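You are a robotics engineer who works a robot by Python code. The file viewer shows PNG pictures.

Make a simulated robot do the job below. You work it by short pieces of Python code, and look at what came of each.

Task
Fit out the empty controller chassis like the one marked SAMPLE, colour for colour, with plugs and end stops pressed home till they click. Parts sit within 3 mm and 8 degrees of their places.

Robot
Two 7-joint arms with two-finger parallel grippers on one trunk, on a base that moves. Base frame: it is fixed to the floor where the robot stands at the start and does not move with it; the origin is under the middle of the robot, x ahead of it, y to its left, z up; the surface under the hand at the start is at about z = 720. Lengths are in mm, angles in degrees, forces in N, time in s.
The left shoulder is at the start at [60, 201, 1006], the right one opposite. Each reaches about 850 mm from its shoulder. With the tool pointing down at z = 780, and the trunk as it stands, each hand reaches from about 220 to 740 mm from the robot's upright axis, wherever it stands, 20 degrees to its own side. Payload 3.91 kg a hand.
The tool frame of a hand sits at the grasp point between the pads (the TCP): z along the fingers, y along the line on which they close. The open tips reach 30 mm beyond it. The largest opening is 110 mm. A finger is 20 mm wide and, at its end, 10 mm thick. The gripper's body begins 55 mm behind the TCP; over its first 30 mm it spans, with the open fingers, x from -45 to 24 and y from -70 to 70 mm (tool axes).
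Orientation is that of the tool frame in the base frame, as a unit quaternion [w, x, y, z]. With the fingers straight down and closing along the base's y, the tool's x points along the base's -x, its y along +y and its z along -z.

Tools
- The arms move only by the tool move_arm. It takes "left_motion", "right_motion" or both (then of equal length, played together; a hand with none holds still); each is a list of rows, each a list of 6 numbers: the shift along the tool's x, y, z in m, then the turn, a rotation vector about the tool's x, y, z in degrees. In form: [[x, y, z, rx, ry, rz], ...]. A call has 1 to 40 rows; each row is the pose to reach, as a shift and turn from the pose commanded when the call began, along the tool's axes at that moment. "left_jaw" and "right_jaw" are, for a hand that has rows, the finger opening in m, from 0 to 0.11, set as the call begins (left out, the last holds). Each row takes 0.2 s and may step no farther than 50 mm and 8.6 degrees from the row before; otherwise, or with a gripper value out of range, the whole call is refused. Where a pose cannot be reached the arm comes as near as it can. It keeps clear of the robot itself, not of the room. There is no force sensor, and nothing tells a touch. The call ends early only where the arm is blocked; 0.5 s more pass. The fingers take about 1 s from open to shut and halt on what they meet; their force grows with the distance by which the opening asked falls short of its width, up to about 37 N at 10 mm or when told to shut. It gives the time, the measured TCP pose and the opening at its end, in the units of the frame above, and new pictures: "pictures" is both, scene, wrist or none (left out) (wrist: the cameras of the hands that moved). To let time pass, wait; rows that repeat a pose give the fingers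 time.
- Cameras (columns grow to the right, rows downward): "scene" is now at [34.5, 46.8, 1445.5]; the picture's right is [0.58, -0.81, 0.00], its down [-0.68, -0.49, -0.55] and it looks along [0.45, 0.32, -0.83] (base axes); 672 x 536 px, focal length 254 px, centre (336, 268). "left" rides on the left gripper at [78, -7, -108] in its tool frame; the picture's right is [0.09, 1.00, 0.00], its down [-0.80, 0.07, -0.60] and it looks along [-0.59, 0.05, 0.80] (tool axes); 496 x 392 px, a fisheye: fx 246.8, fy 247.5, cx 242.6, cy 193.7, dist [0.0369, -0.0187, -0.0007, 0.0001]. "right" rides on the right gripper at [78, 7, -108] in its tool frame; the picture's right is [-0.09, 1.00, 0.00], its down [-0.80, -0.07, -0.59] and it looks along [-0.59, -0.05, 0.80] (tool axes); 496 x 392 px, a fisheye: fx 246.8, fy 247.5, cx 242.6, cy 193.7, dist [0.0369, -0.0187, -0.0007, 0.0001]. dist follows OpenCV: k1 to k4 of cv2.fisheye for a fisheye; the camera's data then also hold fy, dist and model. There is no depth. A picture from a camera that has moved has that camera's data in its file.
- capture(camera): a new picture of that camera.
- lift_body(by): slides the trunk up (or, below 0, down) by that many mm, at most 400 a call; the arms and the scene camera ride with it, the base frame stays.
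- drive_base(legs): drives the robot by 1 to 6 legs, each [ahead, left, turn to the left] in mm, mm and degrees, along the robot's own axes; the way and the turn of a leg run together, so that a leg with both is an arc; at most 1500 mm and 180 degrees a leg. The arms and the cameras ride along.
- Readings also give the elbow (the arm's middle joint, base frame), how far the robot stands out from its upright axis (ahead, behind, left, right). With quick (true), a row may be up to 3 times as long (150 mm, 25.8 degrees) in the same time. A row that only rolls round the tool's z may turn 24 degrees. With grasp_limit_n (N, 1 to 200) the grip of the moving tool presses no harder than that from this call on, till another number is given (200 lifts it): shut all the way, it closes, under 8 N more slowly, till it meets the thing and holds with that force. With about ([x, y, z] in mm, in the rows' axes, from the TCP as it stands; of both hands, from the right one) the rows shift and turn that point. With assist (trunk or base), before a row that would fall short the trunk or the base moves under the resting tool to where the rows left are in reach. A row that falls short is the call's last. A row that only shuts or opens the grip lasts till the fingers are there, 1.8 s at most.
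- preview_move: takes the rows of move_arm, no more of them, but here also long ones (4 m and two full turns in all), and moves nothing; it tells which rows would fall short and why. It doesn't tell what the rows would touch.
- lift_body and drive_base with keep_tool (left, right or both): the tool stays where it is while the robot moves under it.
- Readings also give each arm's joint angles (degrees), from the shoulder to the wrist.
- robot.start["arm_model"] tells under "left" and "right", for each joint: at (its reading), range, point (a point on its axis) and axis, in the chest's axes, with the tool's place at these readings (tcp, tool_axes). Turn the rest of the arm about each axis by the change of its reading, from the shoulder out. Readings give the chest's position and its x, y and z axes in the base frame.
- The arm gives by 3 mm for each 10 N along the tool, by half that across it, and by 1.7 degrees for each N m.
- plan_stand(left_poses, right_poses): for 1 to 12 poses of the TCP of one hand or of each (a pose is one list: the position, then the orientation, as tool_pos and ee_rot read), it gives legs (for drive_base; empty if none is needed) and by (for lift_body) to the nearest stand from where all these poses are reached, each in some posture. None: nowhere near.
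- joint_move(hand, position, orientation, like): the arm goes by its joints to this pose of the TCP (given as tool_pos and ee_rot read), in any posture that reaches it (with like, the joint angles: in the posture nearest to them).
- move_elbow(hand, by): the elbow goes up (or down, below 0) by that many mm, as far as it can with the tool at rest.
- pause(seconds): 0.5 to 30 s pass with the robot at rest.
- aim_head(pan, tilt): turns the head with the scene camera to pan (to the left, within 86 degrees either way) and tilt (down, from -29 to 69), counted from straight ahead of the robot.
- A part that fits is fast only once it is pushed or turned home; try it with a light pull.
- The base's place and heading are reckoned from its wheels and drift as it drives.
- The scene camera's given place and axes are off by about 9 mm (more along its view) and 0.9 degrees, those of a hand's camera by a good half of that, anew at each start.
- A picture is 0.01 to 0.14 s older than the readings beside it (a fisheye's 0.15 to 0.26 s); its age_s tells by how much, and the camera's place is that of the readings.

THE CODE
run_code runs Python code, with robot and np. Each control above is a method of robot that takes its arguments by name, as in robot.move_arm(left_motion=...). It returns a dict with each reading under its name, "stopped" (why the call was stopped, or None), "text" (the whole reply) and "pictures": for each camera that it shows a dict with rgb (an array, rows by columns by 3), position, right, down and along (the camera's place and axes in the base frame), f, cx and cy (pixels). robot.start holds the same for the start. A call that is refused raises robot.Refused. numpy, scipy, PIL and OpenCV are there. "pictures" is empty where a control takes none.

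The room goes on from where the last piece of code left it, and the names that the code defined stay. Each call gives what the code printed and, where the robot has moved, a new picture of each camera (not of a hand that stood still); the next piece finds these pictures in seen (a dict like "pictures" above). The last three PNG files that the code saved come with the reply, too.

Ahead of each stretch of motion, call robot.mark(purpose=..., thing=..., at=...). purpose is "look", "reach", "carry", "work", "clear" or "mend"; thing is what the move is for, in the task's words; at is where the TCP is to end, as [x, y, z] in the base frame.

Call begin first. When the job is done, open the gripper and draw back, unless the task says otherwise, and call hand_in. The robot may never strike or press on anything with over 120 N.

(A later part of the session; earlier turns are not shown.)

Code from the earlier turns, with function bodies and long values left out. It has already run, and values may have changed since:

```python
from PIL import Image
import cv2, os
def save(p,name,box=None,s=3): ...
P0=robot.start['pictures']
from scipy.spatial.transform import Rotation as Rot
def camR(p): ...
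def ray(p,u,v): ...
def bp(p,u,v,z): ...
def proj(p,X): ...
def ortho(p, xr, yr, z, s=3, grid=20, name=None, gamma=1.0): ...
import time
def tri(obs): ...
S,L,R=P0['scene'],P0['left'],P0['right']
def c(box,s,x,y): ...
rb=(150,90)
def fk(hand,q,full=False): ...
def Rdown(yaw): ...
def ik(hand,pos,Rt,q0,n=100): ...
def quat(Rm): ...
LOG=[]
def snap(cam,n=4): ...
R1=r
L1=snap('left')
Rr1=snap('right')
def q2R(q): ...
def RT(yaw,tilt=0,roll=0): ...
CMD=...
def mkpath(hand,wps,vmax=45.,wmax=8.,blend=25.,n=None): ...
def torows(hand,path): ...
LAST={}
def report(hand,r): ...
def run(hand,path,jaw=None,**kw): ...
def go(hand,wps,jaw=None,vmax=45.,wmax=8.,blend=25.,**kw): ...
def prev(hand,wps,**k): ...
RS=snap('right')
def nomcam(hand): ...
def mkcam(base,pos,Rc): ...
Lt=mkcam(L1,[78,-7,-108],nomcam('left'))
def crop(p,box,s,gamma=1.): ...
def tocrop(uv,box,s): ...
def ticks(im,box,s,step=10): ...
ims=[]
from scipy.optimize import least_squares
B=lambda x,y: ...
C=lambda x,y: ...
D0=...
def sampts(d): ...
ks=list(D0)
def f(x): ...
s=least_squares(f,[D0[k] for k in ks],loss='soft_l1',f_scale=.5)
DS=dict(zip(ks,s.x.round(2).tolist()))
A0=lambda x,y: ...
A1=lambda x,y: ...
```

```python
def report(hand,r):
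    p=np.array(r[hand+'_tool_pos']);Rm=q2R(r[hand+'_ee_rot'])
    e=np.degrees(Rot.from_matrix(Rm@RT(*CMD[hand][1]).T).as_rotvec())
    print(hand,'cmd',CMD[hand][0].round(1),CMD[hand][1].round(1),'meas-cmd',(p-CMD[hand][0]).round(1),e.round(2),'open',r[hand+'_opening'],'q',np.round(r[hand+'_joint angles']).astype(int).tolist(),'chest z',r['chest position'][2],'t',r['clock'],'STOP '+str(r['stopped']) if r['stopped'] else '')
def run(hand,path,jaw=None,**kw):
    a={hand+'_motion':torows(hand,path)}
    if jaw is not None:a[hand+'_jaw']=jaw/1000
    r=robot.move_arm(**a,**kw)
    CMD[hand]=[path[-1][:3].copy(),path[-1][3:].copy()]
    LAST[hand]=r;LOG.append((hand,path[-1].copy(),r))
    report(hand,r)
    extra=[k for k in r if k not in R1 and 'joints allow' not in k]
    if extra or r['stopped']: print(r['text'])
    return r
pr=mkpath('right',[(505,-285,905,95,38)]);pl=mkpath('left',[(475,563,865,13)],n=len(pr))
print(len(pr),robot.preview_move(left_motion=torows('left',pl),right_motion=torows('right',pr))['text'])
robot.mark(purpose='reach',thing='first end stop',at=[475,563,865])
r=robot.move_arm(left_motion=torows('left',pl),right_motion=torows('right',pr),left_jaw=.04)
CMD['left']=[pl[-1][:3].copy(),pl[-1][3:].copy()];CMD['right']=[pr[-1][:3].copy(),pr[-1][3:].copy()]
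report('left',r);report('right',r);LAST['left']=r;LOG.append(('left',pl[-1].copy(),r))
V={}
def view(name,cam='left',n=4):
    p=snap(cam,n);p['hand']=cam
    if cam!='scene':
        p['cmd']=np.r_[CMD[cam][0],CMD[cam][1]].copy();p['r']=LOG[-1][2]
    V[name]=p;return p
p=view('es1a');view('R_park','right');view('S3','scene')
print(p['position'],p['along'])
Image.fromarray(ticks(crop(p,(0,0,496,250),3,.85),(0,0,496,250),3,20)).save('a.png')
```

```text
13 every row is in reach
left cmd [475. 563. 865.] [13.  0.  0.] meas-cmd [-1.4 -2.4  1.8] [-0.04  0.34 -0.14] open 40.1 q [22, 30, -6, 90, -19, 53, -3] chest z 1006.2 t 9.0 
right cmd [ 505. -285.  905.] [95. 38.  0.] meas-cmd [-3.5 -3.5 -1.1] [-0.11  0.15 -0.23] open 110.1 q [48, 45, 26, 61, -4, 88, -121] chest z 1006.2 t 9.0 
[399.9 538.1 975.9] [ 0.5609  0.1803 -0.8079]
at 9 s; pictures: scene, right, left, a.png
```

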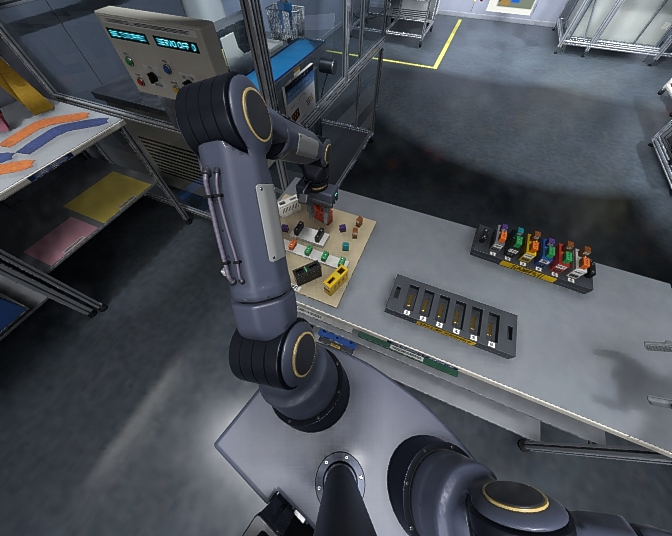

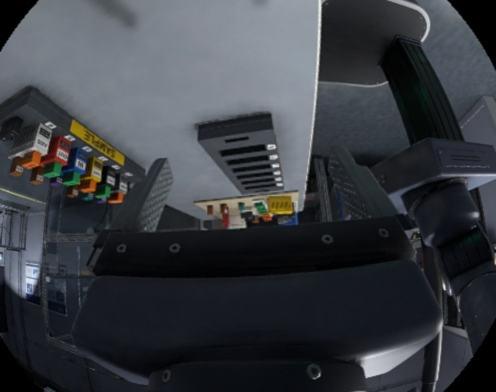

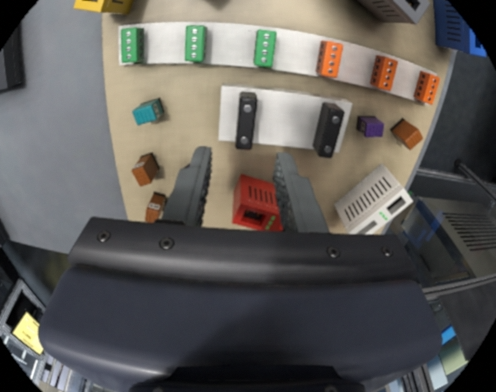

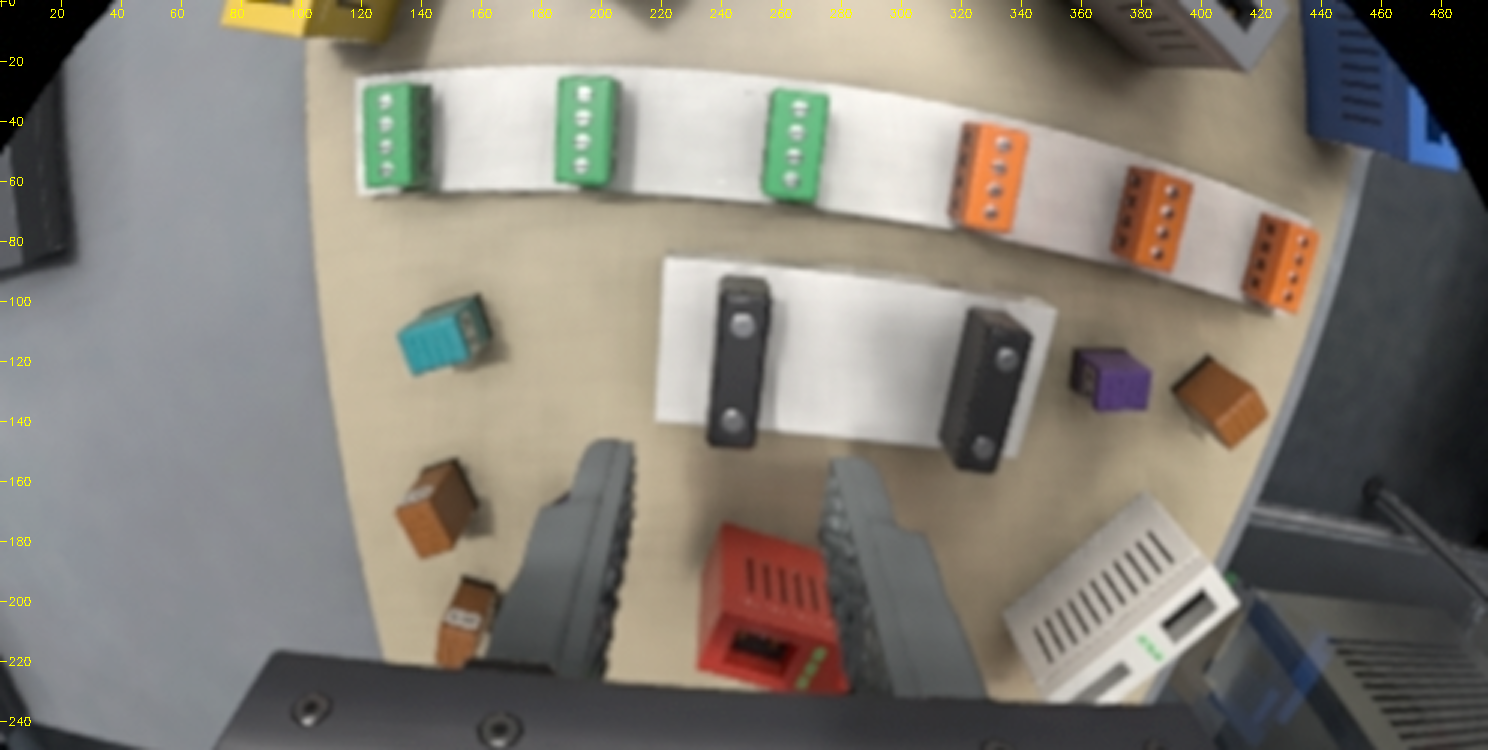

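```python
from scipy.ndimage import map_coordinates, gaussian_filter
PV={};PR={}   # values, priors (mean,sigma)
def setp(k,v,s=None):
    PV[k]=float(v)
    if s is not None: PR[k]=(float(v),s)
for k,v,s in [('ml',41,1),('mw',14,1),('mH',60,3),('pl',15,1),('pw',7.5,1),('ph',19,1),('el',23,1),('ew',7,1),('eh',24,1),('sl',10.5,1),('sw',7.5,1),('bH',36,4),('tH',30,4),('fH',26,4),
  ('pu',-20,1),('ql',13,2),('qw',5,2),('su',22.5,1),('rl',11,2),('rw',8,2),('zm',721,5),('stl',19,5),('stw',157,10),('stH',13,5),('hl',27,5),('hw',58,8),('hH',20,8),('matl',190,10),('matw',190,10),
  ('cl',59,2),('cw',171,2),('cH',33,3),('pitch',45,.3),('kl',42,2),('kw',15,2),('ku',0,2),('ev',154.4,2),('jl',19,4),('jw',5,2),('ju',0,2),('lu',-51.3,1),('ll',7,2),('lw',8,2),('zt',720,5),
  ('fx',10,.3),('fz',30,.3),('fo',0,.5)]: setp(k,v,s)
def boxE(l,w,z0,z1,u=0,v=0,bottom=True,vert=True):
    E=[];X,Y,Z=np.eye(3)
    for s in(-1,1):
        E.append(((u+s*l,v-w,z1),(u+s*l,v+w,z1),Z,s*X));E.append(((u-l,v+s*w,z1),(u+l,v+s*w,z1),Z,s*Y))
    if bottom:
      for s in(-1,1):
        E.append(((u+s*l,v-w,z0),(u+s*l,v+w,z0),s*X,s*X));E.append(((u-l,v+s*w,z0),(u+l,v+s*w,z0),s*Y,s*Y))
    if vert:
      for s in(-1,1):
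        for t in(-1,1): E.append(((u+s*l,v+t*w,z0),(u+s*l,v+t*w,z1),s*X,t*Y))
    return E
def rectE(l,w,z,u=0,v=0):
    Z=np.array([0,0,1.]);return [(a,b,Z,Z) for a,b,_,_ in boxE(l,w,z,z,u,v,False,False)]
# local frame: origin on the TOP face centre, +x to the back (label side is -x)
def g_box(l,w,h): return boxE(l,w,-h,0),[(-l,l,-w,w,-h,0)]
GE={
 'module':(['ml','mw','mH','pu','ql','qw','su','rl','rw'],lambda P:(boxE(P['ml'],P['mw'],-P['mH'],0)+rectE(P['ql'],P['qw'],0,P['pu'])+rectE(P['rl'],P['rw'],0,P['su']),[(-P['ml'],P['ml'],-P['mw'],P['mw'],-P['mH'],0)])),
 'plug':(['pl','pw','ph'],lambda P:g_box(P['pl'],P['pw'],P['ph'])),
 'stop':(['el','ew','eh'],lambda P:g_box(P['el'],P['ew'],P['eh'])),
 'brown':(['sl','sw','bH'],lambda P:g_box(P['sl'],P['sw'],P['bH'])),
 'teal':(['sl','sw','tH'],lambda P:g_box(P['sl'],P['sw'],P['tH'])),
 'purple':(['sl','sw','fH'],lambda P:g_box(P['sl'],P['sw'],P['fH'])),
 'strip':(['stl','stw','stH'],lambda P:g_box(P['stl'],P['stw'],P['stH'])),
 'holder':(['hl','hw','hH'],lambda P:g_box(P['hl'],P['hw'],P['hH'])),
 'mat':(['matl','matw'],lambda P:(rectE(P['matl'],P['matw'],0),[])),
 'chassis':(['cl','cw','cH','pitch','kl','kw','ku','ev','jl','jw','ju','lu','ll','lw'],lambda P:(boxE(P['cl'],P['cw'],-P['cH'],0)+sum([rectE(P['kl'],P['kw'],0,P['ku'],(3.5-k)*P['pitch'])+rectE(P['ll'],P['lw'],0,P['lu'],(3.5-k)*P['pitch']) for k in range(1,7)],[])+rectE(P['jl'],P['jw'],0,P['ju'],P['ev'])+rectE(P['jl'],P['jw'],0,P['ju'],-P['ev']),[(-P['cl'],P['cl'],-P['cw'],P['cw'],-P['cH'],0)])),
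}
OB={}  # instance -> dict(type, zkeys, parent)
def addob(name,typ,x,y,yaw,zkeys=(),z=0,parent=None,sz=.01,sr=.01,sxy=10,syaw=10):
    OB[name]=dict(type=typ,zkeys=list(zkeys),parent=parent)
    for k,v,s in(('x',x,sxy),('y',y,sxy),('z',z,sz),('yaw',yaw,syaw),('rx',0,sr),('ry',0,sr)): setp(name+'.'+k,v,s)
def okeys(n):
    o=OB[n];k=[n+'.'+a for a in('x','y','z','yaw','rx','ry')]+o['zkeys']
    if o['parent'] not in(None,'tool'): k+=okeys(o['parent'])
    return k
def rv(a):
    a=np.radians(a);t=np.sqrt(a@a)
    if t<1e-12:return np.eye(3)
    k=a/t;K=np.array([[0,-k[2],k[1]],[k[2],0,-k[0]],[-k[1],k[0],0]]);return np.eye(3)+np.sin(t)*K+(1-np.cos(t))*K@K
FL=np.diag([-1.,1,-1])
def opose(n,vn=None):
    o=OB[n];P=PV
    p=np.array([P[n+'.x'],P[n+'.y'],P[n+'.z']+sum(P[k] for k in o['zkeys'])])
    Rm=rv(np.array([0,0,P[n+'.yaw']]))@rv(np.array([P[n+'.rx'],P[n+'.ry'],0]))
    if o['parent']=='tool':
        tp,tR=tpose(vn);tR=tR@FL;return tp+tR@p,tR@Rm
    if o['parent']:
        tp,tR=opose(o['parent'],vn);return tp+tR@p,tR@Rm
    return p,Rm
def orth(M):
    U,_,Vt=np.linalg.svd(M);return U@Vt
HE={'left':(np.array([78,-7,-108.]),orth((nomcam('left')+camR(L1)@q2R(R1['left_ee_rot']))/2)),'right':(np.array([78,7,-108.]),orth((nomcam('right')+camR(Rr1)@q2R(R1['right_ee_rot']))/2))}
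A6=('x','y','z','rx','ry','rz')
for h in HE:
    for a in A6: setp(h+'HE.'+a,0,3 if len(a)==1 else .5)
def g6(n): return np.array([PV[n+'.'+a] for a in A6])
def tpose(vn):
    v=V[vn];d=g6('v_'+vn);return v['tp']+d[:3],rv(d[3:])@v['tR']
def vcam(vn):
    v=V[vn];tp,tR=tpose(vn);h=v['hand'];d=g6(h+'HE')
    return mkcam(v,tp+tR@(HE[h][0]+d[:3]),HE[h][1]@rv(d[3:]).T@tR.T)
def vkeys(vn): return ['v_'+vn+'.'+a for a in A6]+[V[vn]['hand']+'HE.'+a for a in A6]
SCENE=[]
def regview(vn,r=None,sp=1.2,sr=.2,obs=None):
    v=V[vn];h=v['hand'];r=r or v['r']
    tR1=q2R(r[h+'_ee_rot']);tR2=orth(camR(v).T@HE[h][1]);v['tR']=orth(tR1+tR2)
    v['tp']=(np.array(r[h+'_tool_pos'])+np.array(v['position'])-v['tR']@HE[h][0])/2
    v['open']=r[h+'_opening'];v['obs']=list(SCENE if obs is None else obs)
    for a in A6: setp('v_'+vn+'.'+a,0,sp if len(a)==1 else sr)
    v['img']=np.stack([gaussian_filter(v['rgb'][...,i].astype(float),.5) for i in range(3)],-1)
MASK={}
for h,poly in dict(left=[(30,320),(62,250),(64,224),(78,207),(94,209),(250,222),(402,229),(424,270),(450,330),(450,392),(30,392)],right=[(65,330),(82,262),(98,225),(250,222),(404,209),(418,228),(450,300),(450,392),(65,392)]).items():
    m=np.zeros((392,496),np.uint8);cv2.circle(m,(243,194),262,1,-1);cv2.fillPoly(m,[np.array(poly)],0);m[:3]=0;m[:,:3]=0;m[:,-3:]=0;MASK[h]=m
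def hits(o,X,bx):
    d=X-o;d=np.where(np.abs(d)<1e-9,1e-9,d)
    t1=(np.array(bx[0::2])-o)/d;t2=(np.array(bx[1::2])-o)/d
    tn=np.minimum(t1,t2).max(1);tf=np.maximum(t1,t2).min(1)
    return (tn<tf)&(tn<1-.8/np.linalg.norm(d,axis=1))&(tf>0)
def samples(vn,n,step=2.5,endpx=2.,margin=1.5):
    cam=vcam(vn);E,_=GE[OB[n]['type']][1](PV);p,Rm=opose(n,vn);o=Rm.T@(cam['position']-p)
    idx=[];ts=[]
    skip=OB[n].get('skip',())
    for i,(a,b,n1,n2) in enumerate(E):
        if i in skip: continue
        a=np.array(a);b=np.array(b);d=o-(a+b)/2;d/=np.linalg.norm(d)
        c1,c2=d@n1,d@n2
        if max(c1,c2)<.1: continue
        uv=proj(cam,np.array([a,(a+b)/2,b])@Rm.T+p);ln=np.linalg.norm(np.diff(uv,axis=0),axis=1).sum()
        if ln<2*endpx+1: continue
        m=int(min(25,max(1,(ln-2*endpx)/step+1)));t=np.linspace(endpx/ln,1-endpx/ln,m) if m>1 else [.5]
        idx+=[i]*m;ts+=list(t)
    if not idx: return None
    idx=np.array(idx);ts=np.array(ts)
    X=lpts(n,idx,ts)@Rm.T+p;uv=proj(cam,X)
    ok=(uv[:,0]>0)&(uv[:,0]<495)&(uv[:,1]>0)&(uv[:,1]<391)
    ok[ok]=MASK[V[vn]['hand']][uv[ok,1].round().astype(int),uv[ok,0].round().astype(int)]>0
    for m in V[vn]['obs']:
        if m==n: continue
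        p2,R2=opose(m,vn);o2=R2.T@(cam['position']-p2);X2=(X-p2)@R2
        for bx in GE[OB[m]['type']][1](PV)[1]:
            bx=np.array(bx);near=hits(o2,X2,bx)
            big=bx+margin*np.array([-1,1,-1,1,0,1]);ins=np.all((X2>big[0::2]-.5)&(X2<big[1::2]+.5),1)
            ok&=~(near|(hits(o2,X2,big)&~ins))
    tp,tR=tpose(vn);o2=tR.T@(cam['position']-tp);X2=(X-tp)@tR;g=V[vn]['open']/2
    for bx in[(-12,12,g-.8,g+12,-60,32),(-12,12,g-.8,g+17,-60,4),(-12,12,-g-12,-g+.8,-60,32),(-12,12,-g-17,-g+.8,-60,4)]: ok&=~hits(o2,X2,bx)
    if not ok.any(): return None
    idx,ts,uv=idx[ok],ts[ok],uv[ok]
    tg=proj(cam,lpts(n,idx,ts+.01)@Rm.T+p)-uv;tg/=np.linalg.norm(tg,axis=1)[:,None]
    return idx,ts,uv,np.stack([-tg[:,1],tg[:,0]],1)
def lpts(n,idx,ts):
    E,_=GE[OB[n]['type']][1](PV);a=np.array([e[0] for e in E],float)[idx];b=np.array([e[1] for e in E],float)[idx]
    return a+(b-a)*ts[:,None]
def measure(vn,n,w=2.5,gmin=3.):
    s=samples(vn,n)
    if s is None: return None
    idx,ts,uv,nm=s;im=V[vn]['img'];off=np.arange(-w-.5,w+.51,.25);tg=np.stack([nm[:,1],-nm[:,0]],1)
    prof=0
    for t in(-1,0,1):
        q=uv[:,None]+nm[:,None]*off[None,:,None]+t*tg[:,None]
        prof=prof+np.stack([map_coordinates(im[...,i],[q[...,1],q[...,0]],order=3,mode='nearest',prefilter=False) for i in range(3)],-1)/3
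    g=np.linalg.norm(prof[:,4:]-prof[:,:-4],axis=2)/1.73;o=off[2:-2]
    pk=np.zeros_like(g,bool);pk[:,1:-1]=(g[:,1:-1]>=g[:,:-2])&(g[:,1:-1]>g[:,2:])
    sc=g*pk*np.exp(-.5*(o/(.7*w))**2);j=np.clip(sc.argmax(1),1,len(o)-2);ar=np.arange(len(j))
    a,b,c_=g[ar,j-1],g[ar,j],g[ar,j+1];dd=o[j]+.25*np.clip(.5*(a-c_)/np.minimum(a-2*b+c_,-1e-6),-1,1)
    ok=(sc.max(1)>0)&(b>gmin)
    if not ok.any(): return None
    cnt=np.bincount(idx)[idx]
    wt=np.clip(b/12,.25,1)/np.sqrt(1+cnt/3.)
    return dict(v=vn,n=n,idx=idx[ok],ts=ts[ok],uv=(uv+nm*dd[:,None])[ok],nm=nm[ok],wt=wt[ok])
def bres(b):
    p,Rm=opose(b['n'],b['v'])
    if 'X' in b: return (proj(vcam(b['v']),b['X'](PV)@Rm.T+p)-b['uv']).ravel()
    return ((proj(vcam(b['v']),lpts(b['n'],b['idx'],b['ts'])@Rm.T+p)-b['uv'])*b['nm']).sum(1)
def bkeys(b): return list(dict.fromkeys(vkeys(b['v'])+okeys(b['n'])+GE[OB[b['n']]['type']][0]))
SD={}
def solve(blocks,free,it=3,sig=.25,cs=.5,extra=()):
    keys=[k for k in dict.fromkeys(sum([bkeys(b) for b in blocks],[])+sum([e[0] for e in extra],[])) if free(k) and PR[k][1]>.011];ix={k:i for i,k in enumerate(keys)}
    for _ in range(it):
        H=np.diag([1/PR[k][1]**2 for k in keys]);g=np.array([(PV[k]-PR[k][0])/PR[k][1]**2 for k in keys]);allr=[]
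        for b in list(blocks)+list(extra):
            if isinstance(b,dict):
                fn=lambda:bres(b);ks=bkeys(b);r=fn();w=(b['wt']/sig)**2/(1+(r/b.get('cs',cs))**2);allr.append(r)
            else: ks,fn=b;r=fn();w=np.ones(len(r))
            ks=[k for k in dict.fromkeys(ks) if k in ix]
            if not ks: continue
            J=[]
            for k in ks:
                PV[k]+=1e-3;J.append((fn()-r)/1e-3);PV[k]-=1e-3
            J=np.array(J);ii=[ix[k] for k in ks];H[np.ix_(ii,ii)]+=(J*w)@J.T;g[ii]+=J@(w*r)
        dx=-np.linalg.solve(H,g)
        for k,d in zip(keys,dx):PV[k]+=d
    SD.update(zip(keys,np.sqrt(np.diag(np.linalg.inv(H)))))
    r=np.concatenate(allr);return float(np.median(np.abs(r))),len(r)
BL={}
def fit(vns,free,ws=(3,2,1.5),obs=None,keep=(),extra=(),it=2):
    for w in ws:
        for vn in vns:
            BL[vn]=[b for b in(measure(vn,n,w) for n in V[vn]['obs'] if (obs is None or n in obs) and not OB[n].get('nofit')) if b]
        out=solve(sum([BL[v] for v in list(vns)+list(keep)],[]),free,it,cs=w/3,extra=extra)
    return out
def draw(vn,box,s,obs=None,gamma=.8,meas=False):
    im=crop(V[vn],box,s,gamma)
    for n in(V[vn]['obs'] if obs is None else obs):
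        sm=samples(vn,n,step=1.5,endpx=.3,margin=0)
        if sm is None: continue
        for q in tocrop(sm[2],box,s): cv2.circle(im,(int(round(q[0]*4)),int(round(q[1]*4))),4,(255,0,255),-1,cv2.LINE_AA,2)
    return ticks(im,box,s,10 if s>=5 else 20)
def show(im,name='a.png'): Image.fromarray(im).save(name)
def pv(*ks): print({k:(round(PV[k],2),round(float(SD.get(k,0)),2)) for k in PV if any(k==a or k.startswith(a+'.') for a in ks)})
# start views
for vn,p,h,r,sp,sr in[('L0',L,'left',robot.start,3,.3),('L1',L1,'left',R1,1.2,.2),('R0',R,'right',robot.start,3,.3),('R1',Rr1,'right',R1,1.2,.2)]:
    V[vn]=dict(p);V[vn]['hand']=h;V[vn]['r']=r
def place(name,typ,p,a,b,z,zkeys,off=0):
    A=bp(p,*a,z);B_=bp(p,*b,z);d=(B_-A)/np.linalg.norm(B_-A);m=(A+B_)/2+off*d
    addob(name,typ,m[0],m[1],np.degrees(np.arctan2(d[1],d[0])),zkeys);SCENE.append(name);print(name,m.round(1),round(PV[name+'.yaw'],1),round(np.linalg.norm(B_-A),1))
E=V['es1a'];a3=lambda x,y:c((0,0),3,x,y);a5=lambda x,y:c((135,15),5,x,y)
for n,a,b in[('g1',(386,101),(387,170)),('g2',(585,93),(581,166)),('g3',(800,109),(792,179)),('o1',(1004,146),(992,213)),('o2',(1172,192),(1158,253)),('o3',(1303,242),(1290,294))]: place(n,'plug',E,a3(*a),a3(*b),754,['zm','stH','ph'])
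for n,a,b in[('es1',(742,325),(733,420)),('es2',(1007,358),(983,447))]: place(n,'stop',E,a3(*a),a3(*b),768,['zm','hH','eh'])
for n,a,b in[('yellow',(109,320),(103,462)),('black',(360,352),(436,218)),('grey',(910,280),(767,228)),('blue',(1200,268),(1166,129)),('red',(761,962),(647,949))]: place(n,'module',L1,a5(*a),a5(*b),781,['zm','mH'],-1.2)
place('white','module',E,a3(1190,617),a3(1100,688),781,['zm','mH'],-1.2)
for n,t,a,b,z,k in[('teal','teal',(461,336),(407,356),751,'tH'),('br1','brown',(412,505),(441,549),757,'bH'),('br2','brown',(462,627),(450,670),757,'bH'),('pu2','purple',(1096,390),(1149,391),747,'fH'),('br3','brown',(1257,400),(1224,440),757,'bH')]: place(n,t,E,a3(*a),a3(*b),z,['zm',k])
place('pu1','purple',L1,a5(470,865),a5(436,895),747,['zm','fH'])
for n,cs_,z in[('strip',[(357,77),(359,196),(1282,313)],734),('holder',[(665,257),(657,421),(1016,457),(1055,310)],741)]:
    print(n,[bp(E,*a3(*q),z).round(1) for q in cs_])
print([bp(L1,*a5(*q),721).round(1) for q in[(30,178),(283,1036),(1175,50)]])
```

```text
g1 [430.4 441.2 754. ] 12.3 21.4
g2 [417. 500. 754.] 12.1 21.5
g3 [403.7 558.8 754. ] 13.0 20.6
o1 [390.8 617.9 754. ] 13.4 20.9
o2 [377.4 675.8 754. ] 14.0 20.9
o3 [363.8 734.6 754. ] 15.9 19.8
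es1 [471.4 563.6 768. ] 13.2 30.0
es2 [453.6 642.  768. ] 12.6 30.4
yellow [363.4 412.4 781. ] -5.1 44.9
black [331.5 499.2 781. ] 154.0 44.9
grey [308.  624.8 781. ] -100.9 44.5
blue [270.2 726.6 781. ] -151.6 44.3
red [562. 624. 781.] -93.3 44.6
white [516.4 747.7 781. ] -21.1 46.0
teal [495.4 467.3 751. ] -57.2 21.1
br1 [562.5 474.3 757. ] 38.7 20.4
br2 [618.9 490.7 757. ] -7.2 26.2
pu2 [436.1 696.  747. ] 111.9 22.0
br3 [423.8 743.2 757. ] -12.1 20.1
pu1 [559.8 525.5 747. ] -39.1 20.2
strip [array([415.1, 417.7, 734. ]), array([455. , 426.2, 734. ]), array([379.4, 756.1, 734. ])]
holder [array([450.1, 533. , 741. ]), array([505.5, 545.9, 741. ]), array([476.5, 673.3, 741. ]), array([421.6, 660.1, 741. ])]
[array([302.5, 366.4, 721. ]), array([675.5, 448.4, 721. ]), array([216.8, 743.1, 721. ])]
at 9 s; pictures: none, as the robot has not moved
```

```python
addob('strip','strip',397.3,587,12.8,['zm','stH']);setp('stl',20,3);setp('stw',169,5)
addob('holder','holder',463.4,603,12.8,['zm','hH']);setp('hl',28.4,3);setp('hw',65.3,3)
addob('mat','mat',446,596,12.7,['zm']);setp('matl',191,5);setp('matw',193,5)
for k in(1,3):print(bp(Rr1,*c((0,0),3,*{1:(829,413),3:(658,461)}[k]),754))
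l1=bp(R,*c(rb,4,823,211),754);l6=bp(R,*c(rb,4,284,351),754);print(l1,l6)
l1=bp(L,114.5,117,754);l6=bp(L,33,143,754);print(l1,l6)
m=(l1+l6)/2;yw=np.degrees(np.arctan2(l6[0]-l1[0],l1[1]-l6[1]));print(yw)
addob('chassis','chassis',m[0]+51.3*np.cos(np.radians(yw)),m[1]+51.3*np.sin(np.radians(yw)),yw,['zt','cH']);setp('zt',720.5,3)
SCENE+=['strip','holder','mat','chassis']
regview('L0',sp=3,sr=.3);regview('L1');regview('R0',sp=3,sr=.3);regview('R1');regview('es1a');regview('R_park')
show(draw('es1a',(90,10,450,240),4),'a.png');show(draw('L1',(0,10,400,230),3.6),'b.png');show(draw('R1',(110,50,496,240),4),'c.png')
```

```text
[394.86980681 192.36777945 754.        ]
[414.13846906 104.46208694 754.        ]
[394.33988697 188.19579731 754.        ] [443.48058468 -31.24524093 754.        ]
[397.93213987 188.74971354 754.        ] [448.86262881 -38.05037596 754.        ]
12.65644858657694
at 9 s; pictures: a.png, b.png, c.png
```

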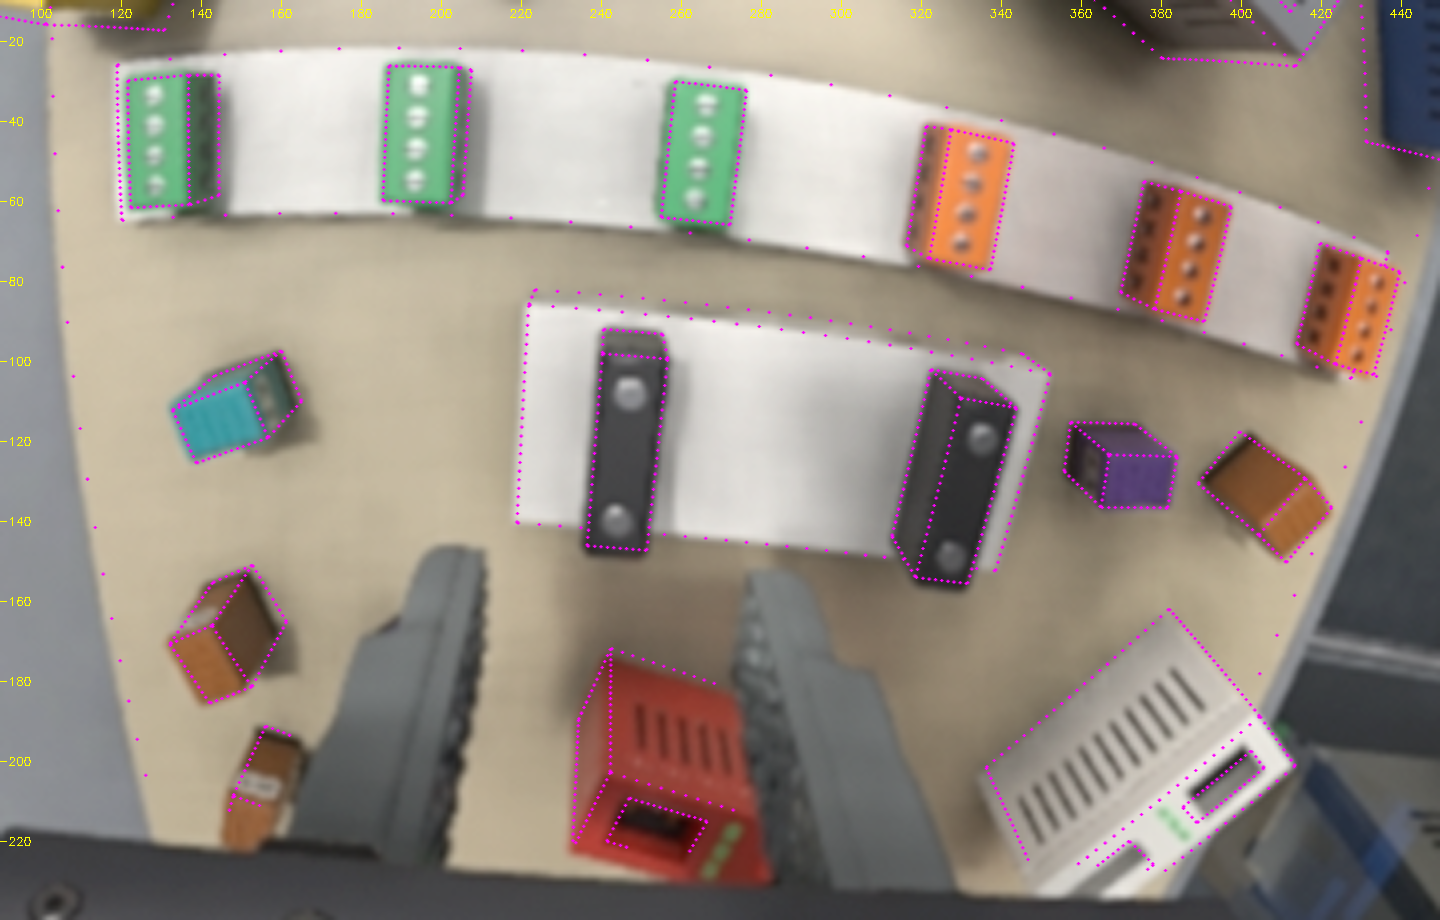

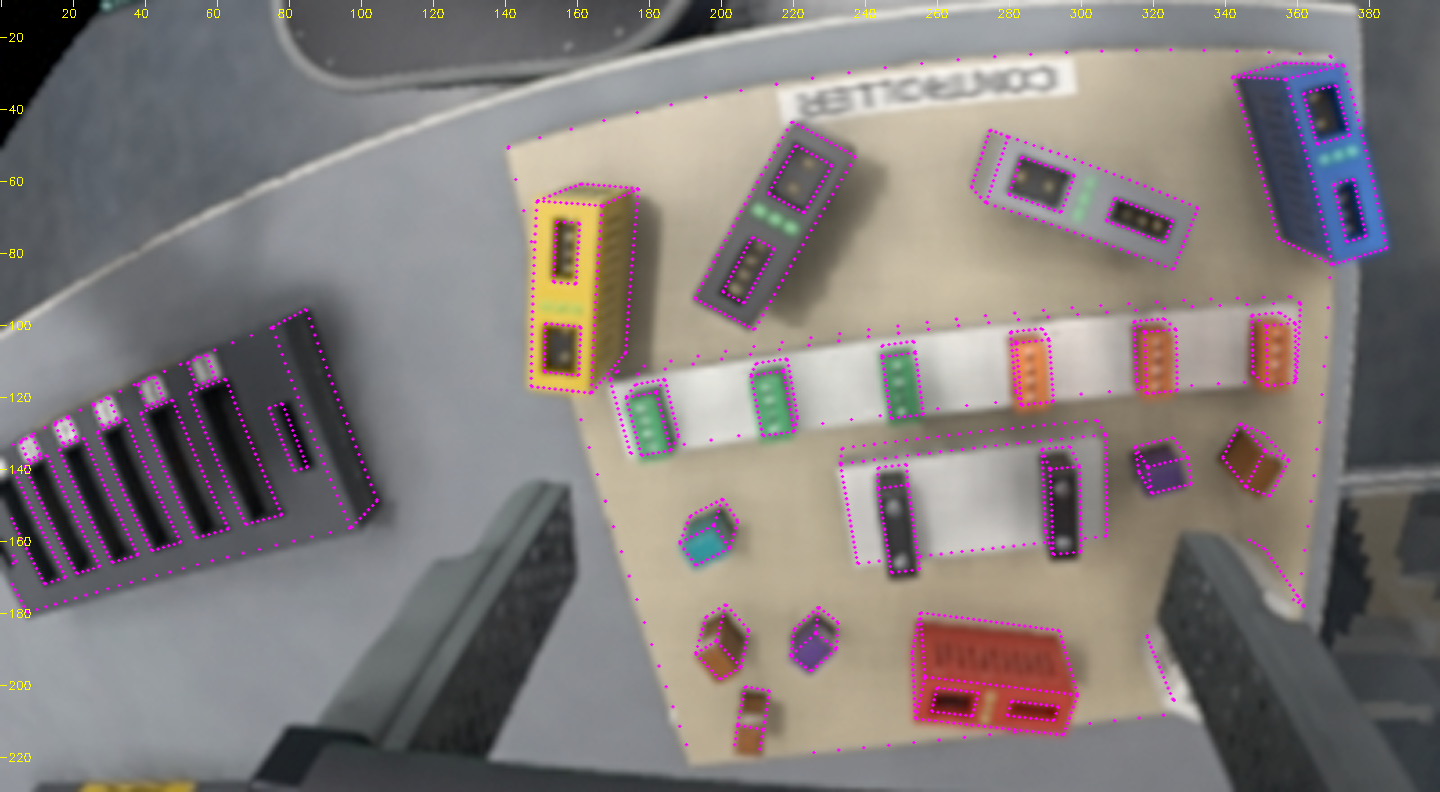

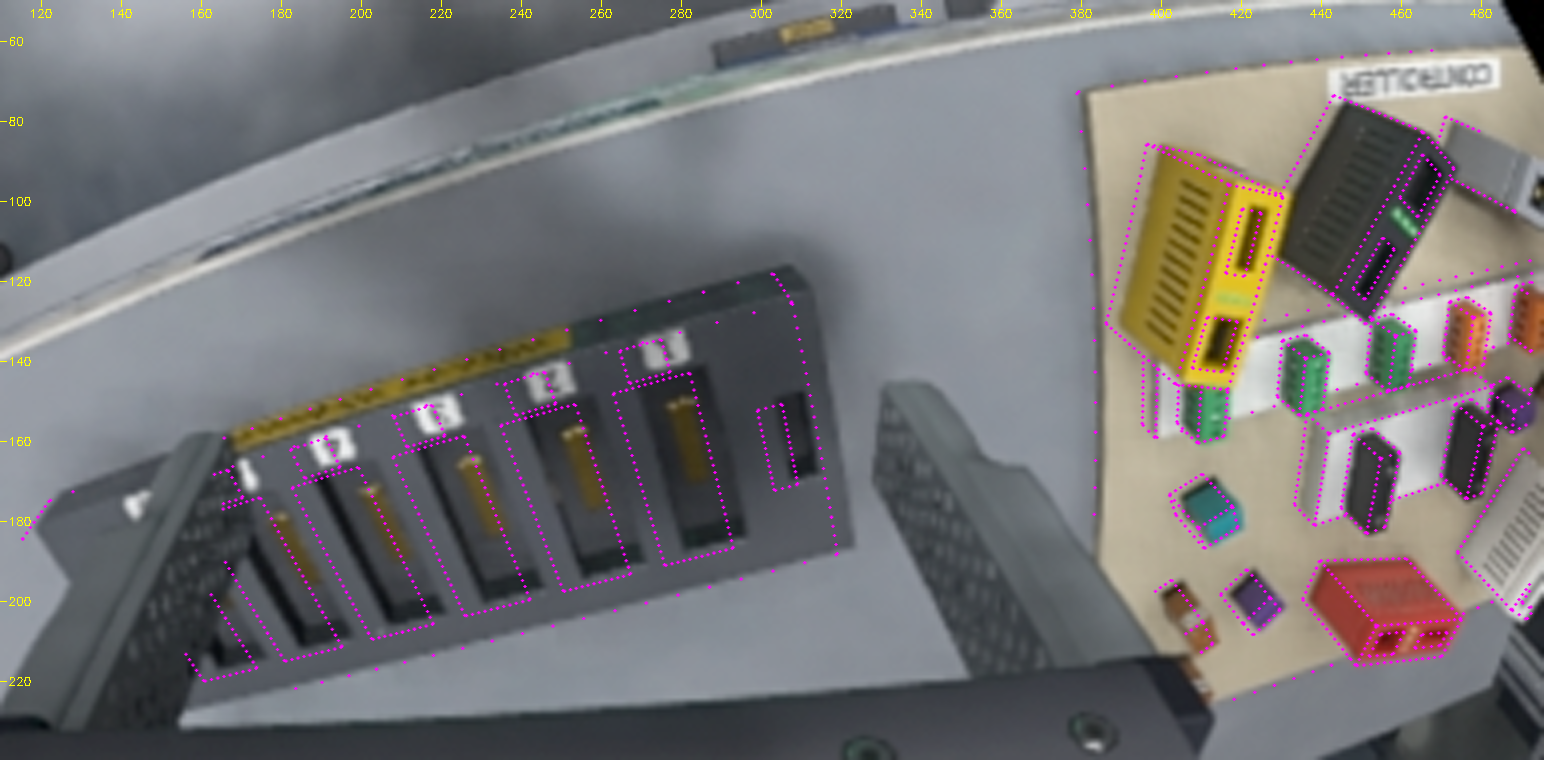

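```python
def ptblock(vn,n,fn,uv,wt=.3): 
    uv=np.array(uv,float);return dict(v=vn,n=n,X=fn,uv=uv,wt=np.full(uv.size,wt),cs=5)
lab=lambda ks:(lambda P:np.array([[P['lu'],(3.5-k)*P['pitch'],0] for k in ks]))
c4=lambda x,y:c((110,50),4,x,y)
PB=[ptblock('R1','chassis',lab([1,2,3,4]),[c4(666,349),c4(550,383),c4(437,414),c4(333,447)]),
    ptblock('R1','chassis',lambda P:np.array([[P['cl'],P['cw'],0],[-P['cl'],P['cw'],0],[-P['cl'],-P['cw'],0]]),[c4(854,547),c4(812,288),c4(35,525)]),
    ptblock('R0','chassis',lab([1,3,4,5,6]),[c(rb,4,*q) for q in[(823,211),(609,264),(499,292),(390,322),(284,351)]]),
    ptblock('R0','chassis',lambda P:np.array([[P['cl'],P['cw'],0],[-P['cl'],P['cw'],0],[-P['cl'],-P['cw'],0]]),[c(rb,4,*q) for q in[(946,395),(951,161),(151,368)]]),
    ptblock('R1','mat',lambda P:np.array([[-P['matl'],-P['matw'],0]]),[c4(1089,94)]),
    ptblock('R0','mat',lambda P:np.array([[-P['matl'],-P['matw'],0],[P['matl'],-P['matw'],0]]),[(440,89),(421,233)])]
t=time.time()
print(fit(['L0','L1','es1a'],lambda k:True,ws=(3.5,3,2)),time.time()-t)
print(solve(PB,lambda k:k.startswith(('v_R','rightHE'))))
print(fit(['L0','L1','es1a','R0','R1'],lambda k:True,ws=(2.5,2,1.5)),time.time()-t)
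DIM=[k for k in PV if '.' not in k]
pv(*DIM);pv('leftHE');pv('rightHE');pv('chassis');pv('es1')
for v in V:
    if 'tp' in V[v]:print(v,g6('v_'+v).round(2))
show(draw('es1a',(90,10,450,240),4),'a.png');show(draw('L0',(0,30,450,240),3.3),'b.png');show(draw('R1',(110,50,496,240),4),'c.png')
```

```text
(0.1974154461072036, 3723) 8.762000322341919
(0.195240150197165, 36)
(0.19446398855750763, 5292) 22.996773958206177
{'ml': (np.float64(41.19), 0.14), 'mw': (np.float64(13.67), 0.07), 'mH': (np.float64(56.42), 0.22), 'pl': (np.float64(15.39), 0.06), 'pw': (np.float64(7.58), 0.05), 'ph': (np.float64(18.22), 0.16), 'el': (np.float64(23.66), 0.12), 'ew': (np.float64(7.21), 0.07), 'eh': (np.float64(23.8), 0.31), 'sl': (np.float64(10.51), 0.06), 'sw': (np.float64(7.67), 0.06), 'bH': (np.float64(33.09), 0.21), 'tH': (np.float64(27.78), 0.27), 'fH': (np.float64(23.61), 0.26), 'pu': (np.float64(-20.84), 0.13), 'ql': (np.float64(12.73), 0.11), 'qw': (np.float64(4.9), 0.07), 'su': (np.float64(22.75), 0.11), 'rl': (np.float64(10.82), 0.08), 'rw': (np.float64(7.78), 0.08), 'zm': (np.float64(726.81), 1.81), 'stl': (np.float64(19.69), 0.11), 'stw': (np.float64(167.67), 0.6), 'stH': (np.float64(8.73), 0.18), 'hl': (np.float64(27.7), 0.13), 'hw': (np.float64(64.2), 0.23), 'hH': (np.float64(16.03), 0.25), 'matl': (np.float64(185.53), 0.61), 'matw': (np.float64(190.46), 0.63), 'cl': (np.float64(60.87), 0.22), 'cw': (np.float64(172.8), 0.56), 'cH': (np.float64(29.69), 0.41), 'pitch': (np.float64(45.45), 0.15), 'kl': (np.float64(42.55), 0.15), 'kw': (np.float64(13.98), 0.09), 'ku': (np.float64(-1.88), 0.14), 'ev': (np.float64(156.07), 0.51), 'jl': (np.float64(19.54), 0.23), 'jw': (np.float64(5.83), 0.12), 'ju': (np.float64(-0.4), 0.25), 'lu': (np.float64(-51.99), 0.21), 'll': (np.float64(7.4),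 0.08), 'lw': (np.float64(8.45), 0.08), 'zt': (np.float64(720.47), 1.82), 'fx': (10.0, 0.0), 'fz': (30.0, 0.0), 'fo': (0.0, 0.0)}
{'leftHE.x': (np.float64(-3.6), 1.61), 'leftHE.y': (np.float64(-0.09), 1.61), 'leftHE.z': (np.float64(2.97), 1.82), 'leftHE.rx': (np.float64(-0.17), 0.13), 'leftHE.ry': (np.float64(0.62), 0.13), 'leftHE.rz': (np.float64(0.0), 0.26)}
{'rightHE.x': (np.float64(0.46), 2.14), 'rightHE.y': (np.float64(0.87), 1.99), 'rightHE.z': (np.float64(-0.93), 1.89), 'rightHE.rx': (np.float64(0.13), 0.16), 'rightHE.ry': (np.float64(-0.06), 0.16), 'rightHE.rz': (np.float64(-0.05), 0.27)}
{'chassis.x': (np.float64(472.15), 2.25), 'chassis.y': (np.float64(93.93), 1.97), 'chassis.z': (0.0, 0.0), 'chassis.yaw': (np.float64(12.78), 0.24), 'chassis.rx': (0.0, 0.0), 'chassis.ry': (0.0, 0.0)}
{'es1.x': (np.float64(471.61), 1.56), 'es1.y': (np.float64(563.64), 1.56), 'es1.z': (0.0, 0.0), 'es1.yaw': (np.float64(13.38), 0.39), 'es1.rx': (0.0, 0.0), 'es1.ry': (0.0, 0.0)}
es1a [ 0.19  0.17 -0.22 -0.11  0.14  0.07]
R_park [0. 0. 0. 0. 0. 0.]
L0 [ 1.45  2.12 -0.98  0.   -0.01  0.05]
L1 [ 0.12 -0.48 -0.11  0.11 -0.05 -0.09]
R0 [ 0.94  2.71  0.62 -0.08  0.07  0.07]
R1 [-0.23 -0.29  0.05  0.01 -0.04 -0.03]
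at 9 s; pictures: a.png, b.png, c.png
```

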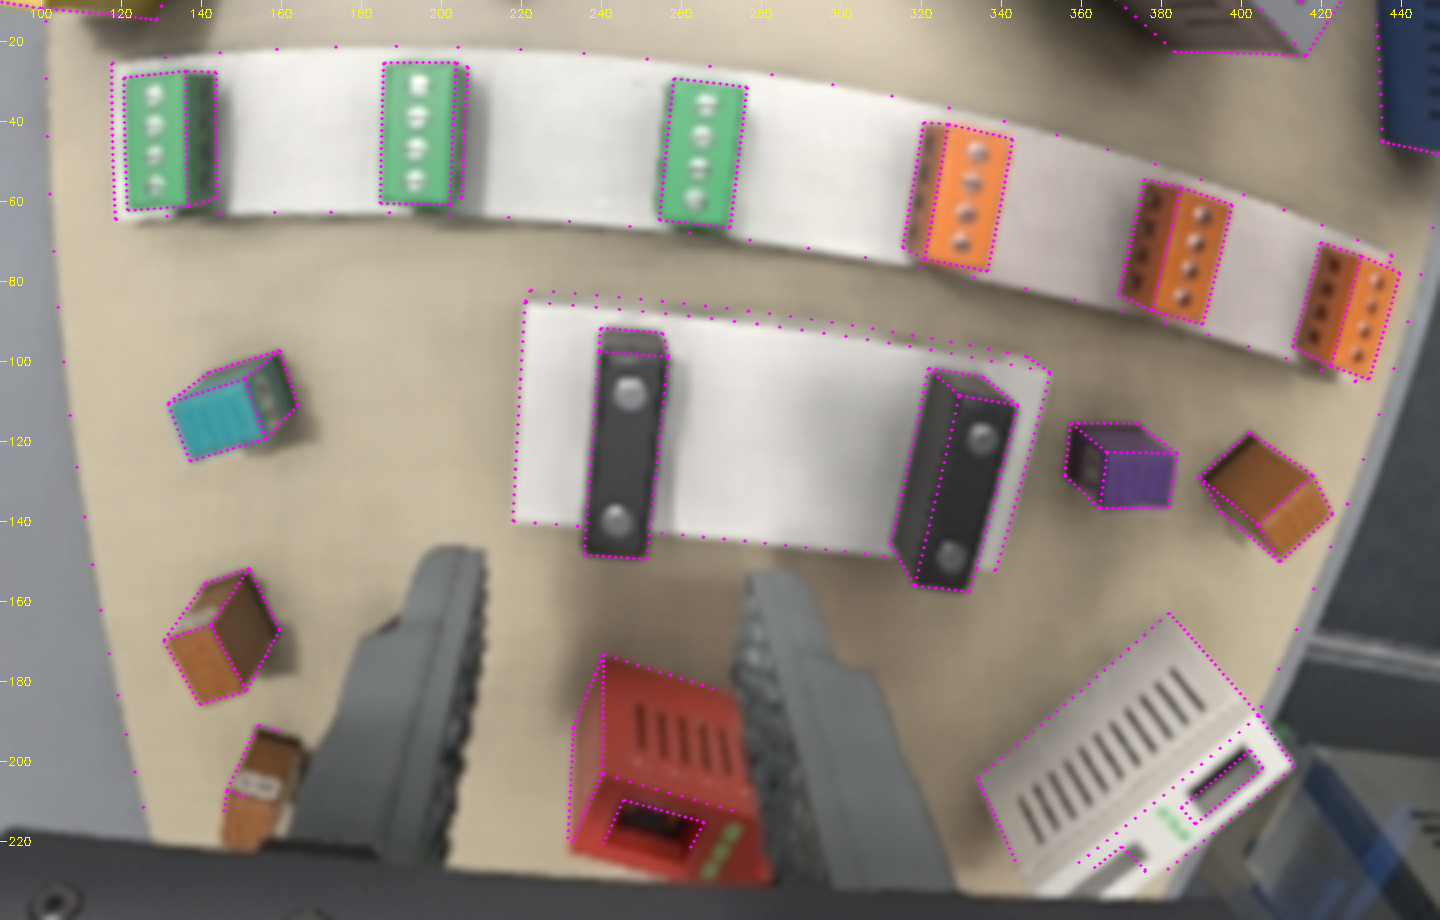

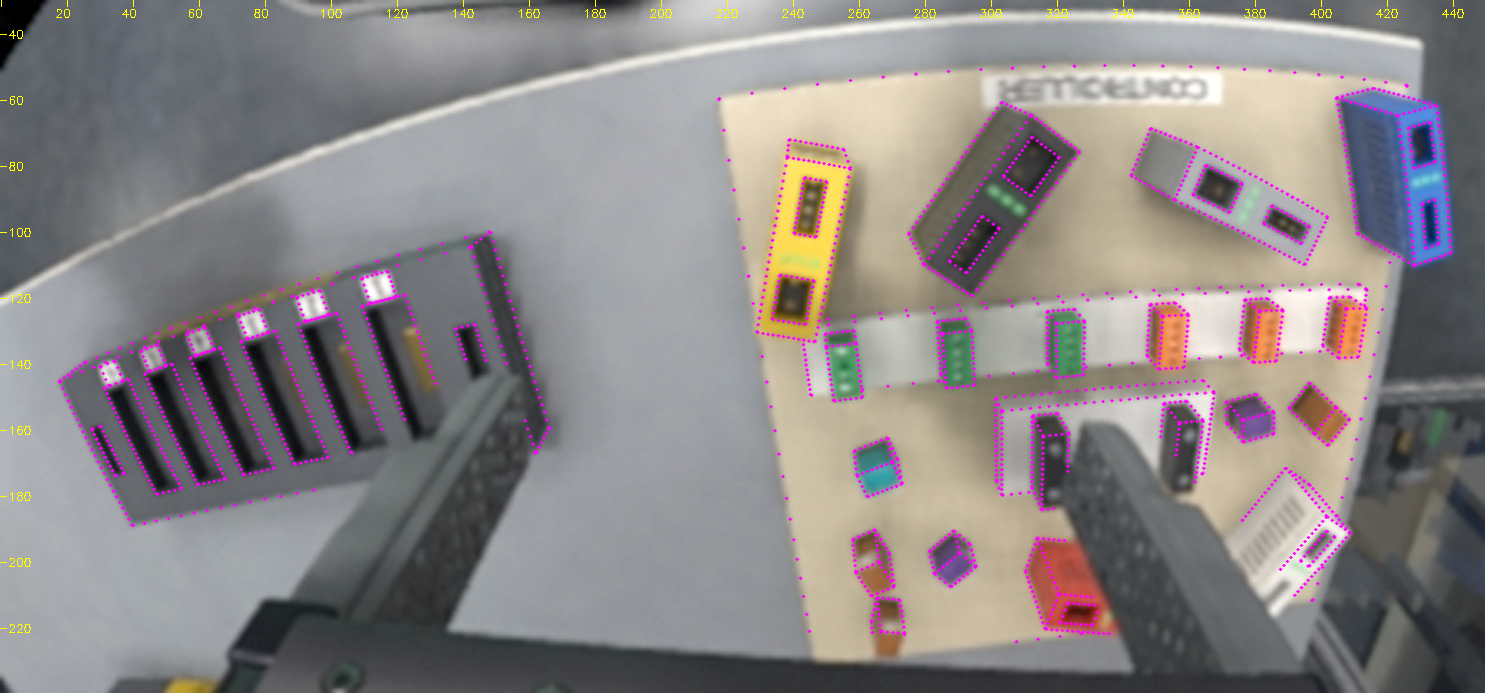

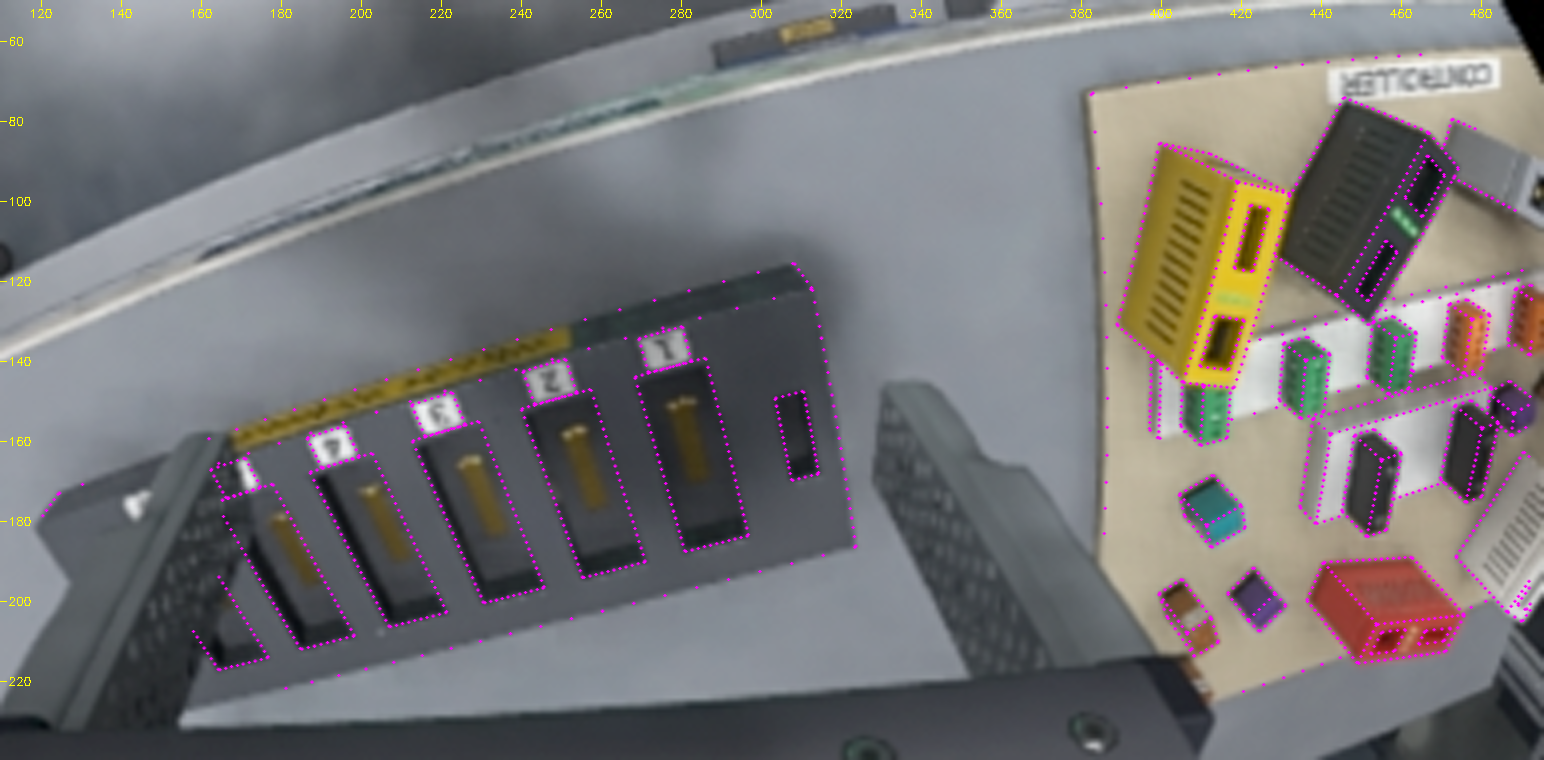

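```python
def fingE(P,o):
    E=[];X,Y,Z=np.eye(3);fx,fz=P['fx'],P['fz']
    for s in(-1,1):
        y=s*(o/2+P['fo'])
        E+=[((-fx,y,-fz+2),(-fx,y,30),-X,-X),((fx,y,-fz+2),(fx,y,30),-X,-X),((-fx+1,y,-fz),(fx-1,y,-fz),-X,-X),((-fx,y+s*.5,-fz),(-fx,y+s*6,-fz),-X,-X)]
    return E,[]
def fingblock(vn,w=2.):
    n='fing_'+vn;o=V[vn]['open'];GE[n]=(['fx','fz','fo'],lambda P:fingE(P,o))
    addob(n,n,0,0,0,parent='tool',sxy=.01,syaw=.01)
    keep=V[vn]['open'],V[vn]['obs'];V[vn]['open']=400;V[vn]['obs']=[]
    b=measure(vn,n,w);V[vn]['open'],V[vn]['obs']=keep
    return b
FB=[fingblock(v,2.5) for v in('L0','L1','es1a')]+[fingblock(v,4) for v in('R0','R1')]
for i in range(2):
    print(solve(sum(BL.values(),[])+FB,lambda k:True,2))
    FB=[fingblock(v,1.5) for v in('L0','L1','es1a','R0','R1')]
print(solve(sum(BL.values(),[])+FB,lambda k:True,2))
def pv(*ks): print(' '.join('%s=%.2f(%.2f)'%(k,PV[k],SD.get(k,0)) for k in PV if any(k==a or k.startswith(a+'.') for a in ks) and PR[k][1]>.011))
pv(*DIM);pv('leftHE');pv('rightHE');pv('chassis');pv('es1')
for b in FB: 
    r_=bres(b);print(b['v'],[round(float(np.median(r_[b['idx']==i])),2) for i in np.unique(b['idx'])])
def drawf(vn,box,s):
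    keep=V[vn]['open'],V[vn]['obs'];V[vn]['open']=400;V[vn]['obs']=[]
    im=draw(vn,box,s,['fing_'+vn]);V[vn]['open'],V[vn]['obs']=keep;return im
show(drawf('es1a',(160,135,330,235),8))
```

```text
(0.20229674415016716, 5725)
(0.1955442002923335, 5687)
(0.1919535720135601, 5697)
ml=41.18(0.11) mw=13.66(0.06) mH=56.37(0.19) pl=15.39(0.06) pw=7.57(0.04) ph=18.22(0.16) el=23.63(0.11) ew=7.19(0.07) eh=23.82(0.31) sl=10.50(0.06) sw=7.66(0.05) bH=33.13(0.20) tH=27.78(0.26) fH=23.63(0.26) pu=-20.86(0.13) ql=12.73(0.11) qw=4.89(0.07) su=22.74(0.11) rl=10.83(0.08) rw=7.77(0.08) zm=731.14(1.06) stl=19.72(0.10) stw=167.67(0.49) stH=8.71(0.18) hl=27.70(0.12) hw=64.20(0.19) hH=16.02(0.24) matl=185.51(0.48) matw=190.46(0.49) cl=60.80(0.19) cw=172.57(0.43) cH=29.76(0.40) pitch=45.38(0.12) kl=42.51(0.13) kw=13.97(0.08) ku=-1.91(0.14) ev=155.86(0.40) jl=19.53(0.22) jw=5.83(0.12) ju=-0.43(0.25) lu=-51.98(0.18) ll=7.39(0.08) lw=8.43(0.08) zt=724.66(1.12) fx=9.65(0.06) fz=30.13(0.30) fo=0.59(0.09)
leftHE.x=-1.46(0.26) leftHE.y=-0.69(0.22) leftHE.z=-2.60(0.44) leftHE.rx=-0.26(0.07) leftHE.ry=0.54(0.11) leftHE.rz=-0.06(0.07)
rightHE.x=0.75(0.40) rightHE.y=1.31(0.50) rightHE.z=-2.74(0.61) rightHE.rx=0.07(0.15) rightHE.ry=-0.08(0.16) rightHE.rz=-0.21(0.16)
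chassis.x=471.40(0.98) chassis.y=94.42(0.98) chassis.yaw=12.87(0.11)
es1.x=470.15(0.81) es1.y=563.77(0.76) es1.yaw=13.51(0.33)
L0 [0.02, 0.02, -0.26, -0.2, -0.24, 0.01, 0.16, 0.06]
L1 [0.06, -0.01, 0.05, 0.03, -0.18, 0.08, -0.07, 0.2]
es1a [-0.29, 0.1, 0.01, 0.08, 0.32, 0.06, -0.08, 0.14]
R0 [-0.38, -0.49, 0.5, 0.33, -0.03, -0.47, 0.03]
R1 [-0.18, -0.18, 0.44, -0.08, -0.53]
at 9 s; pictures: a.png
```

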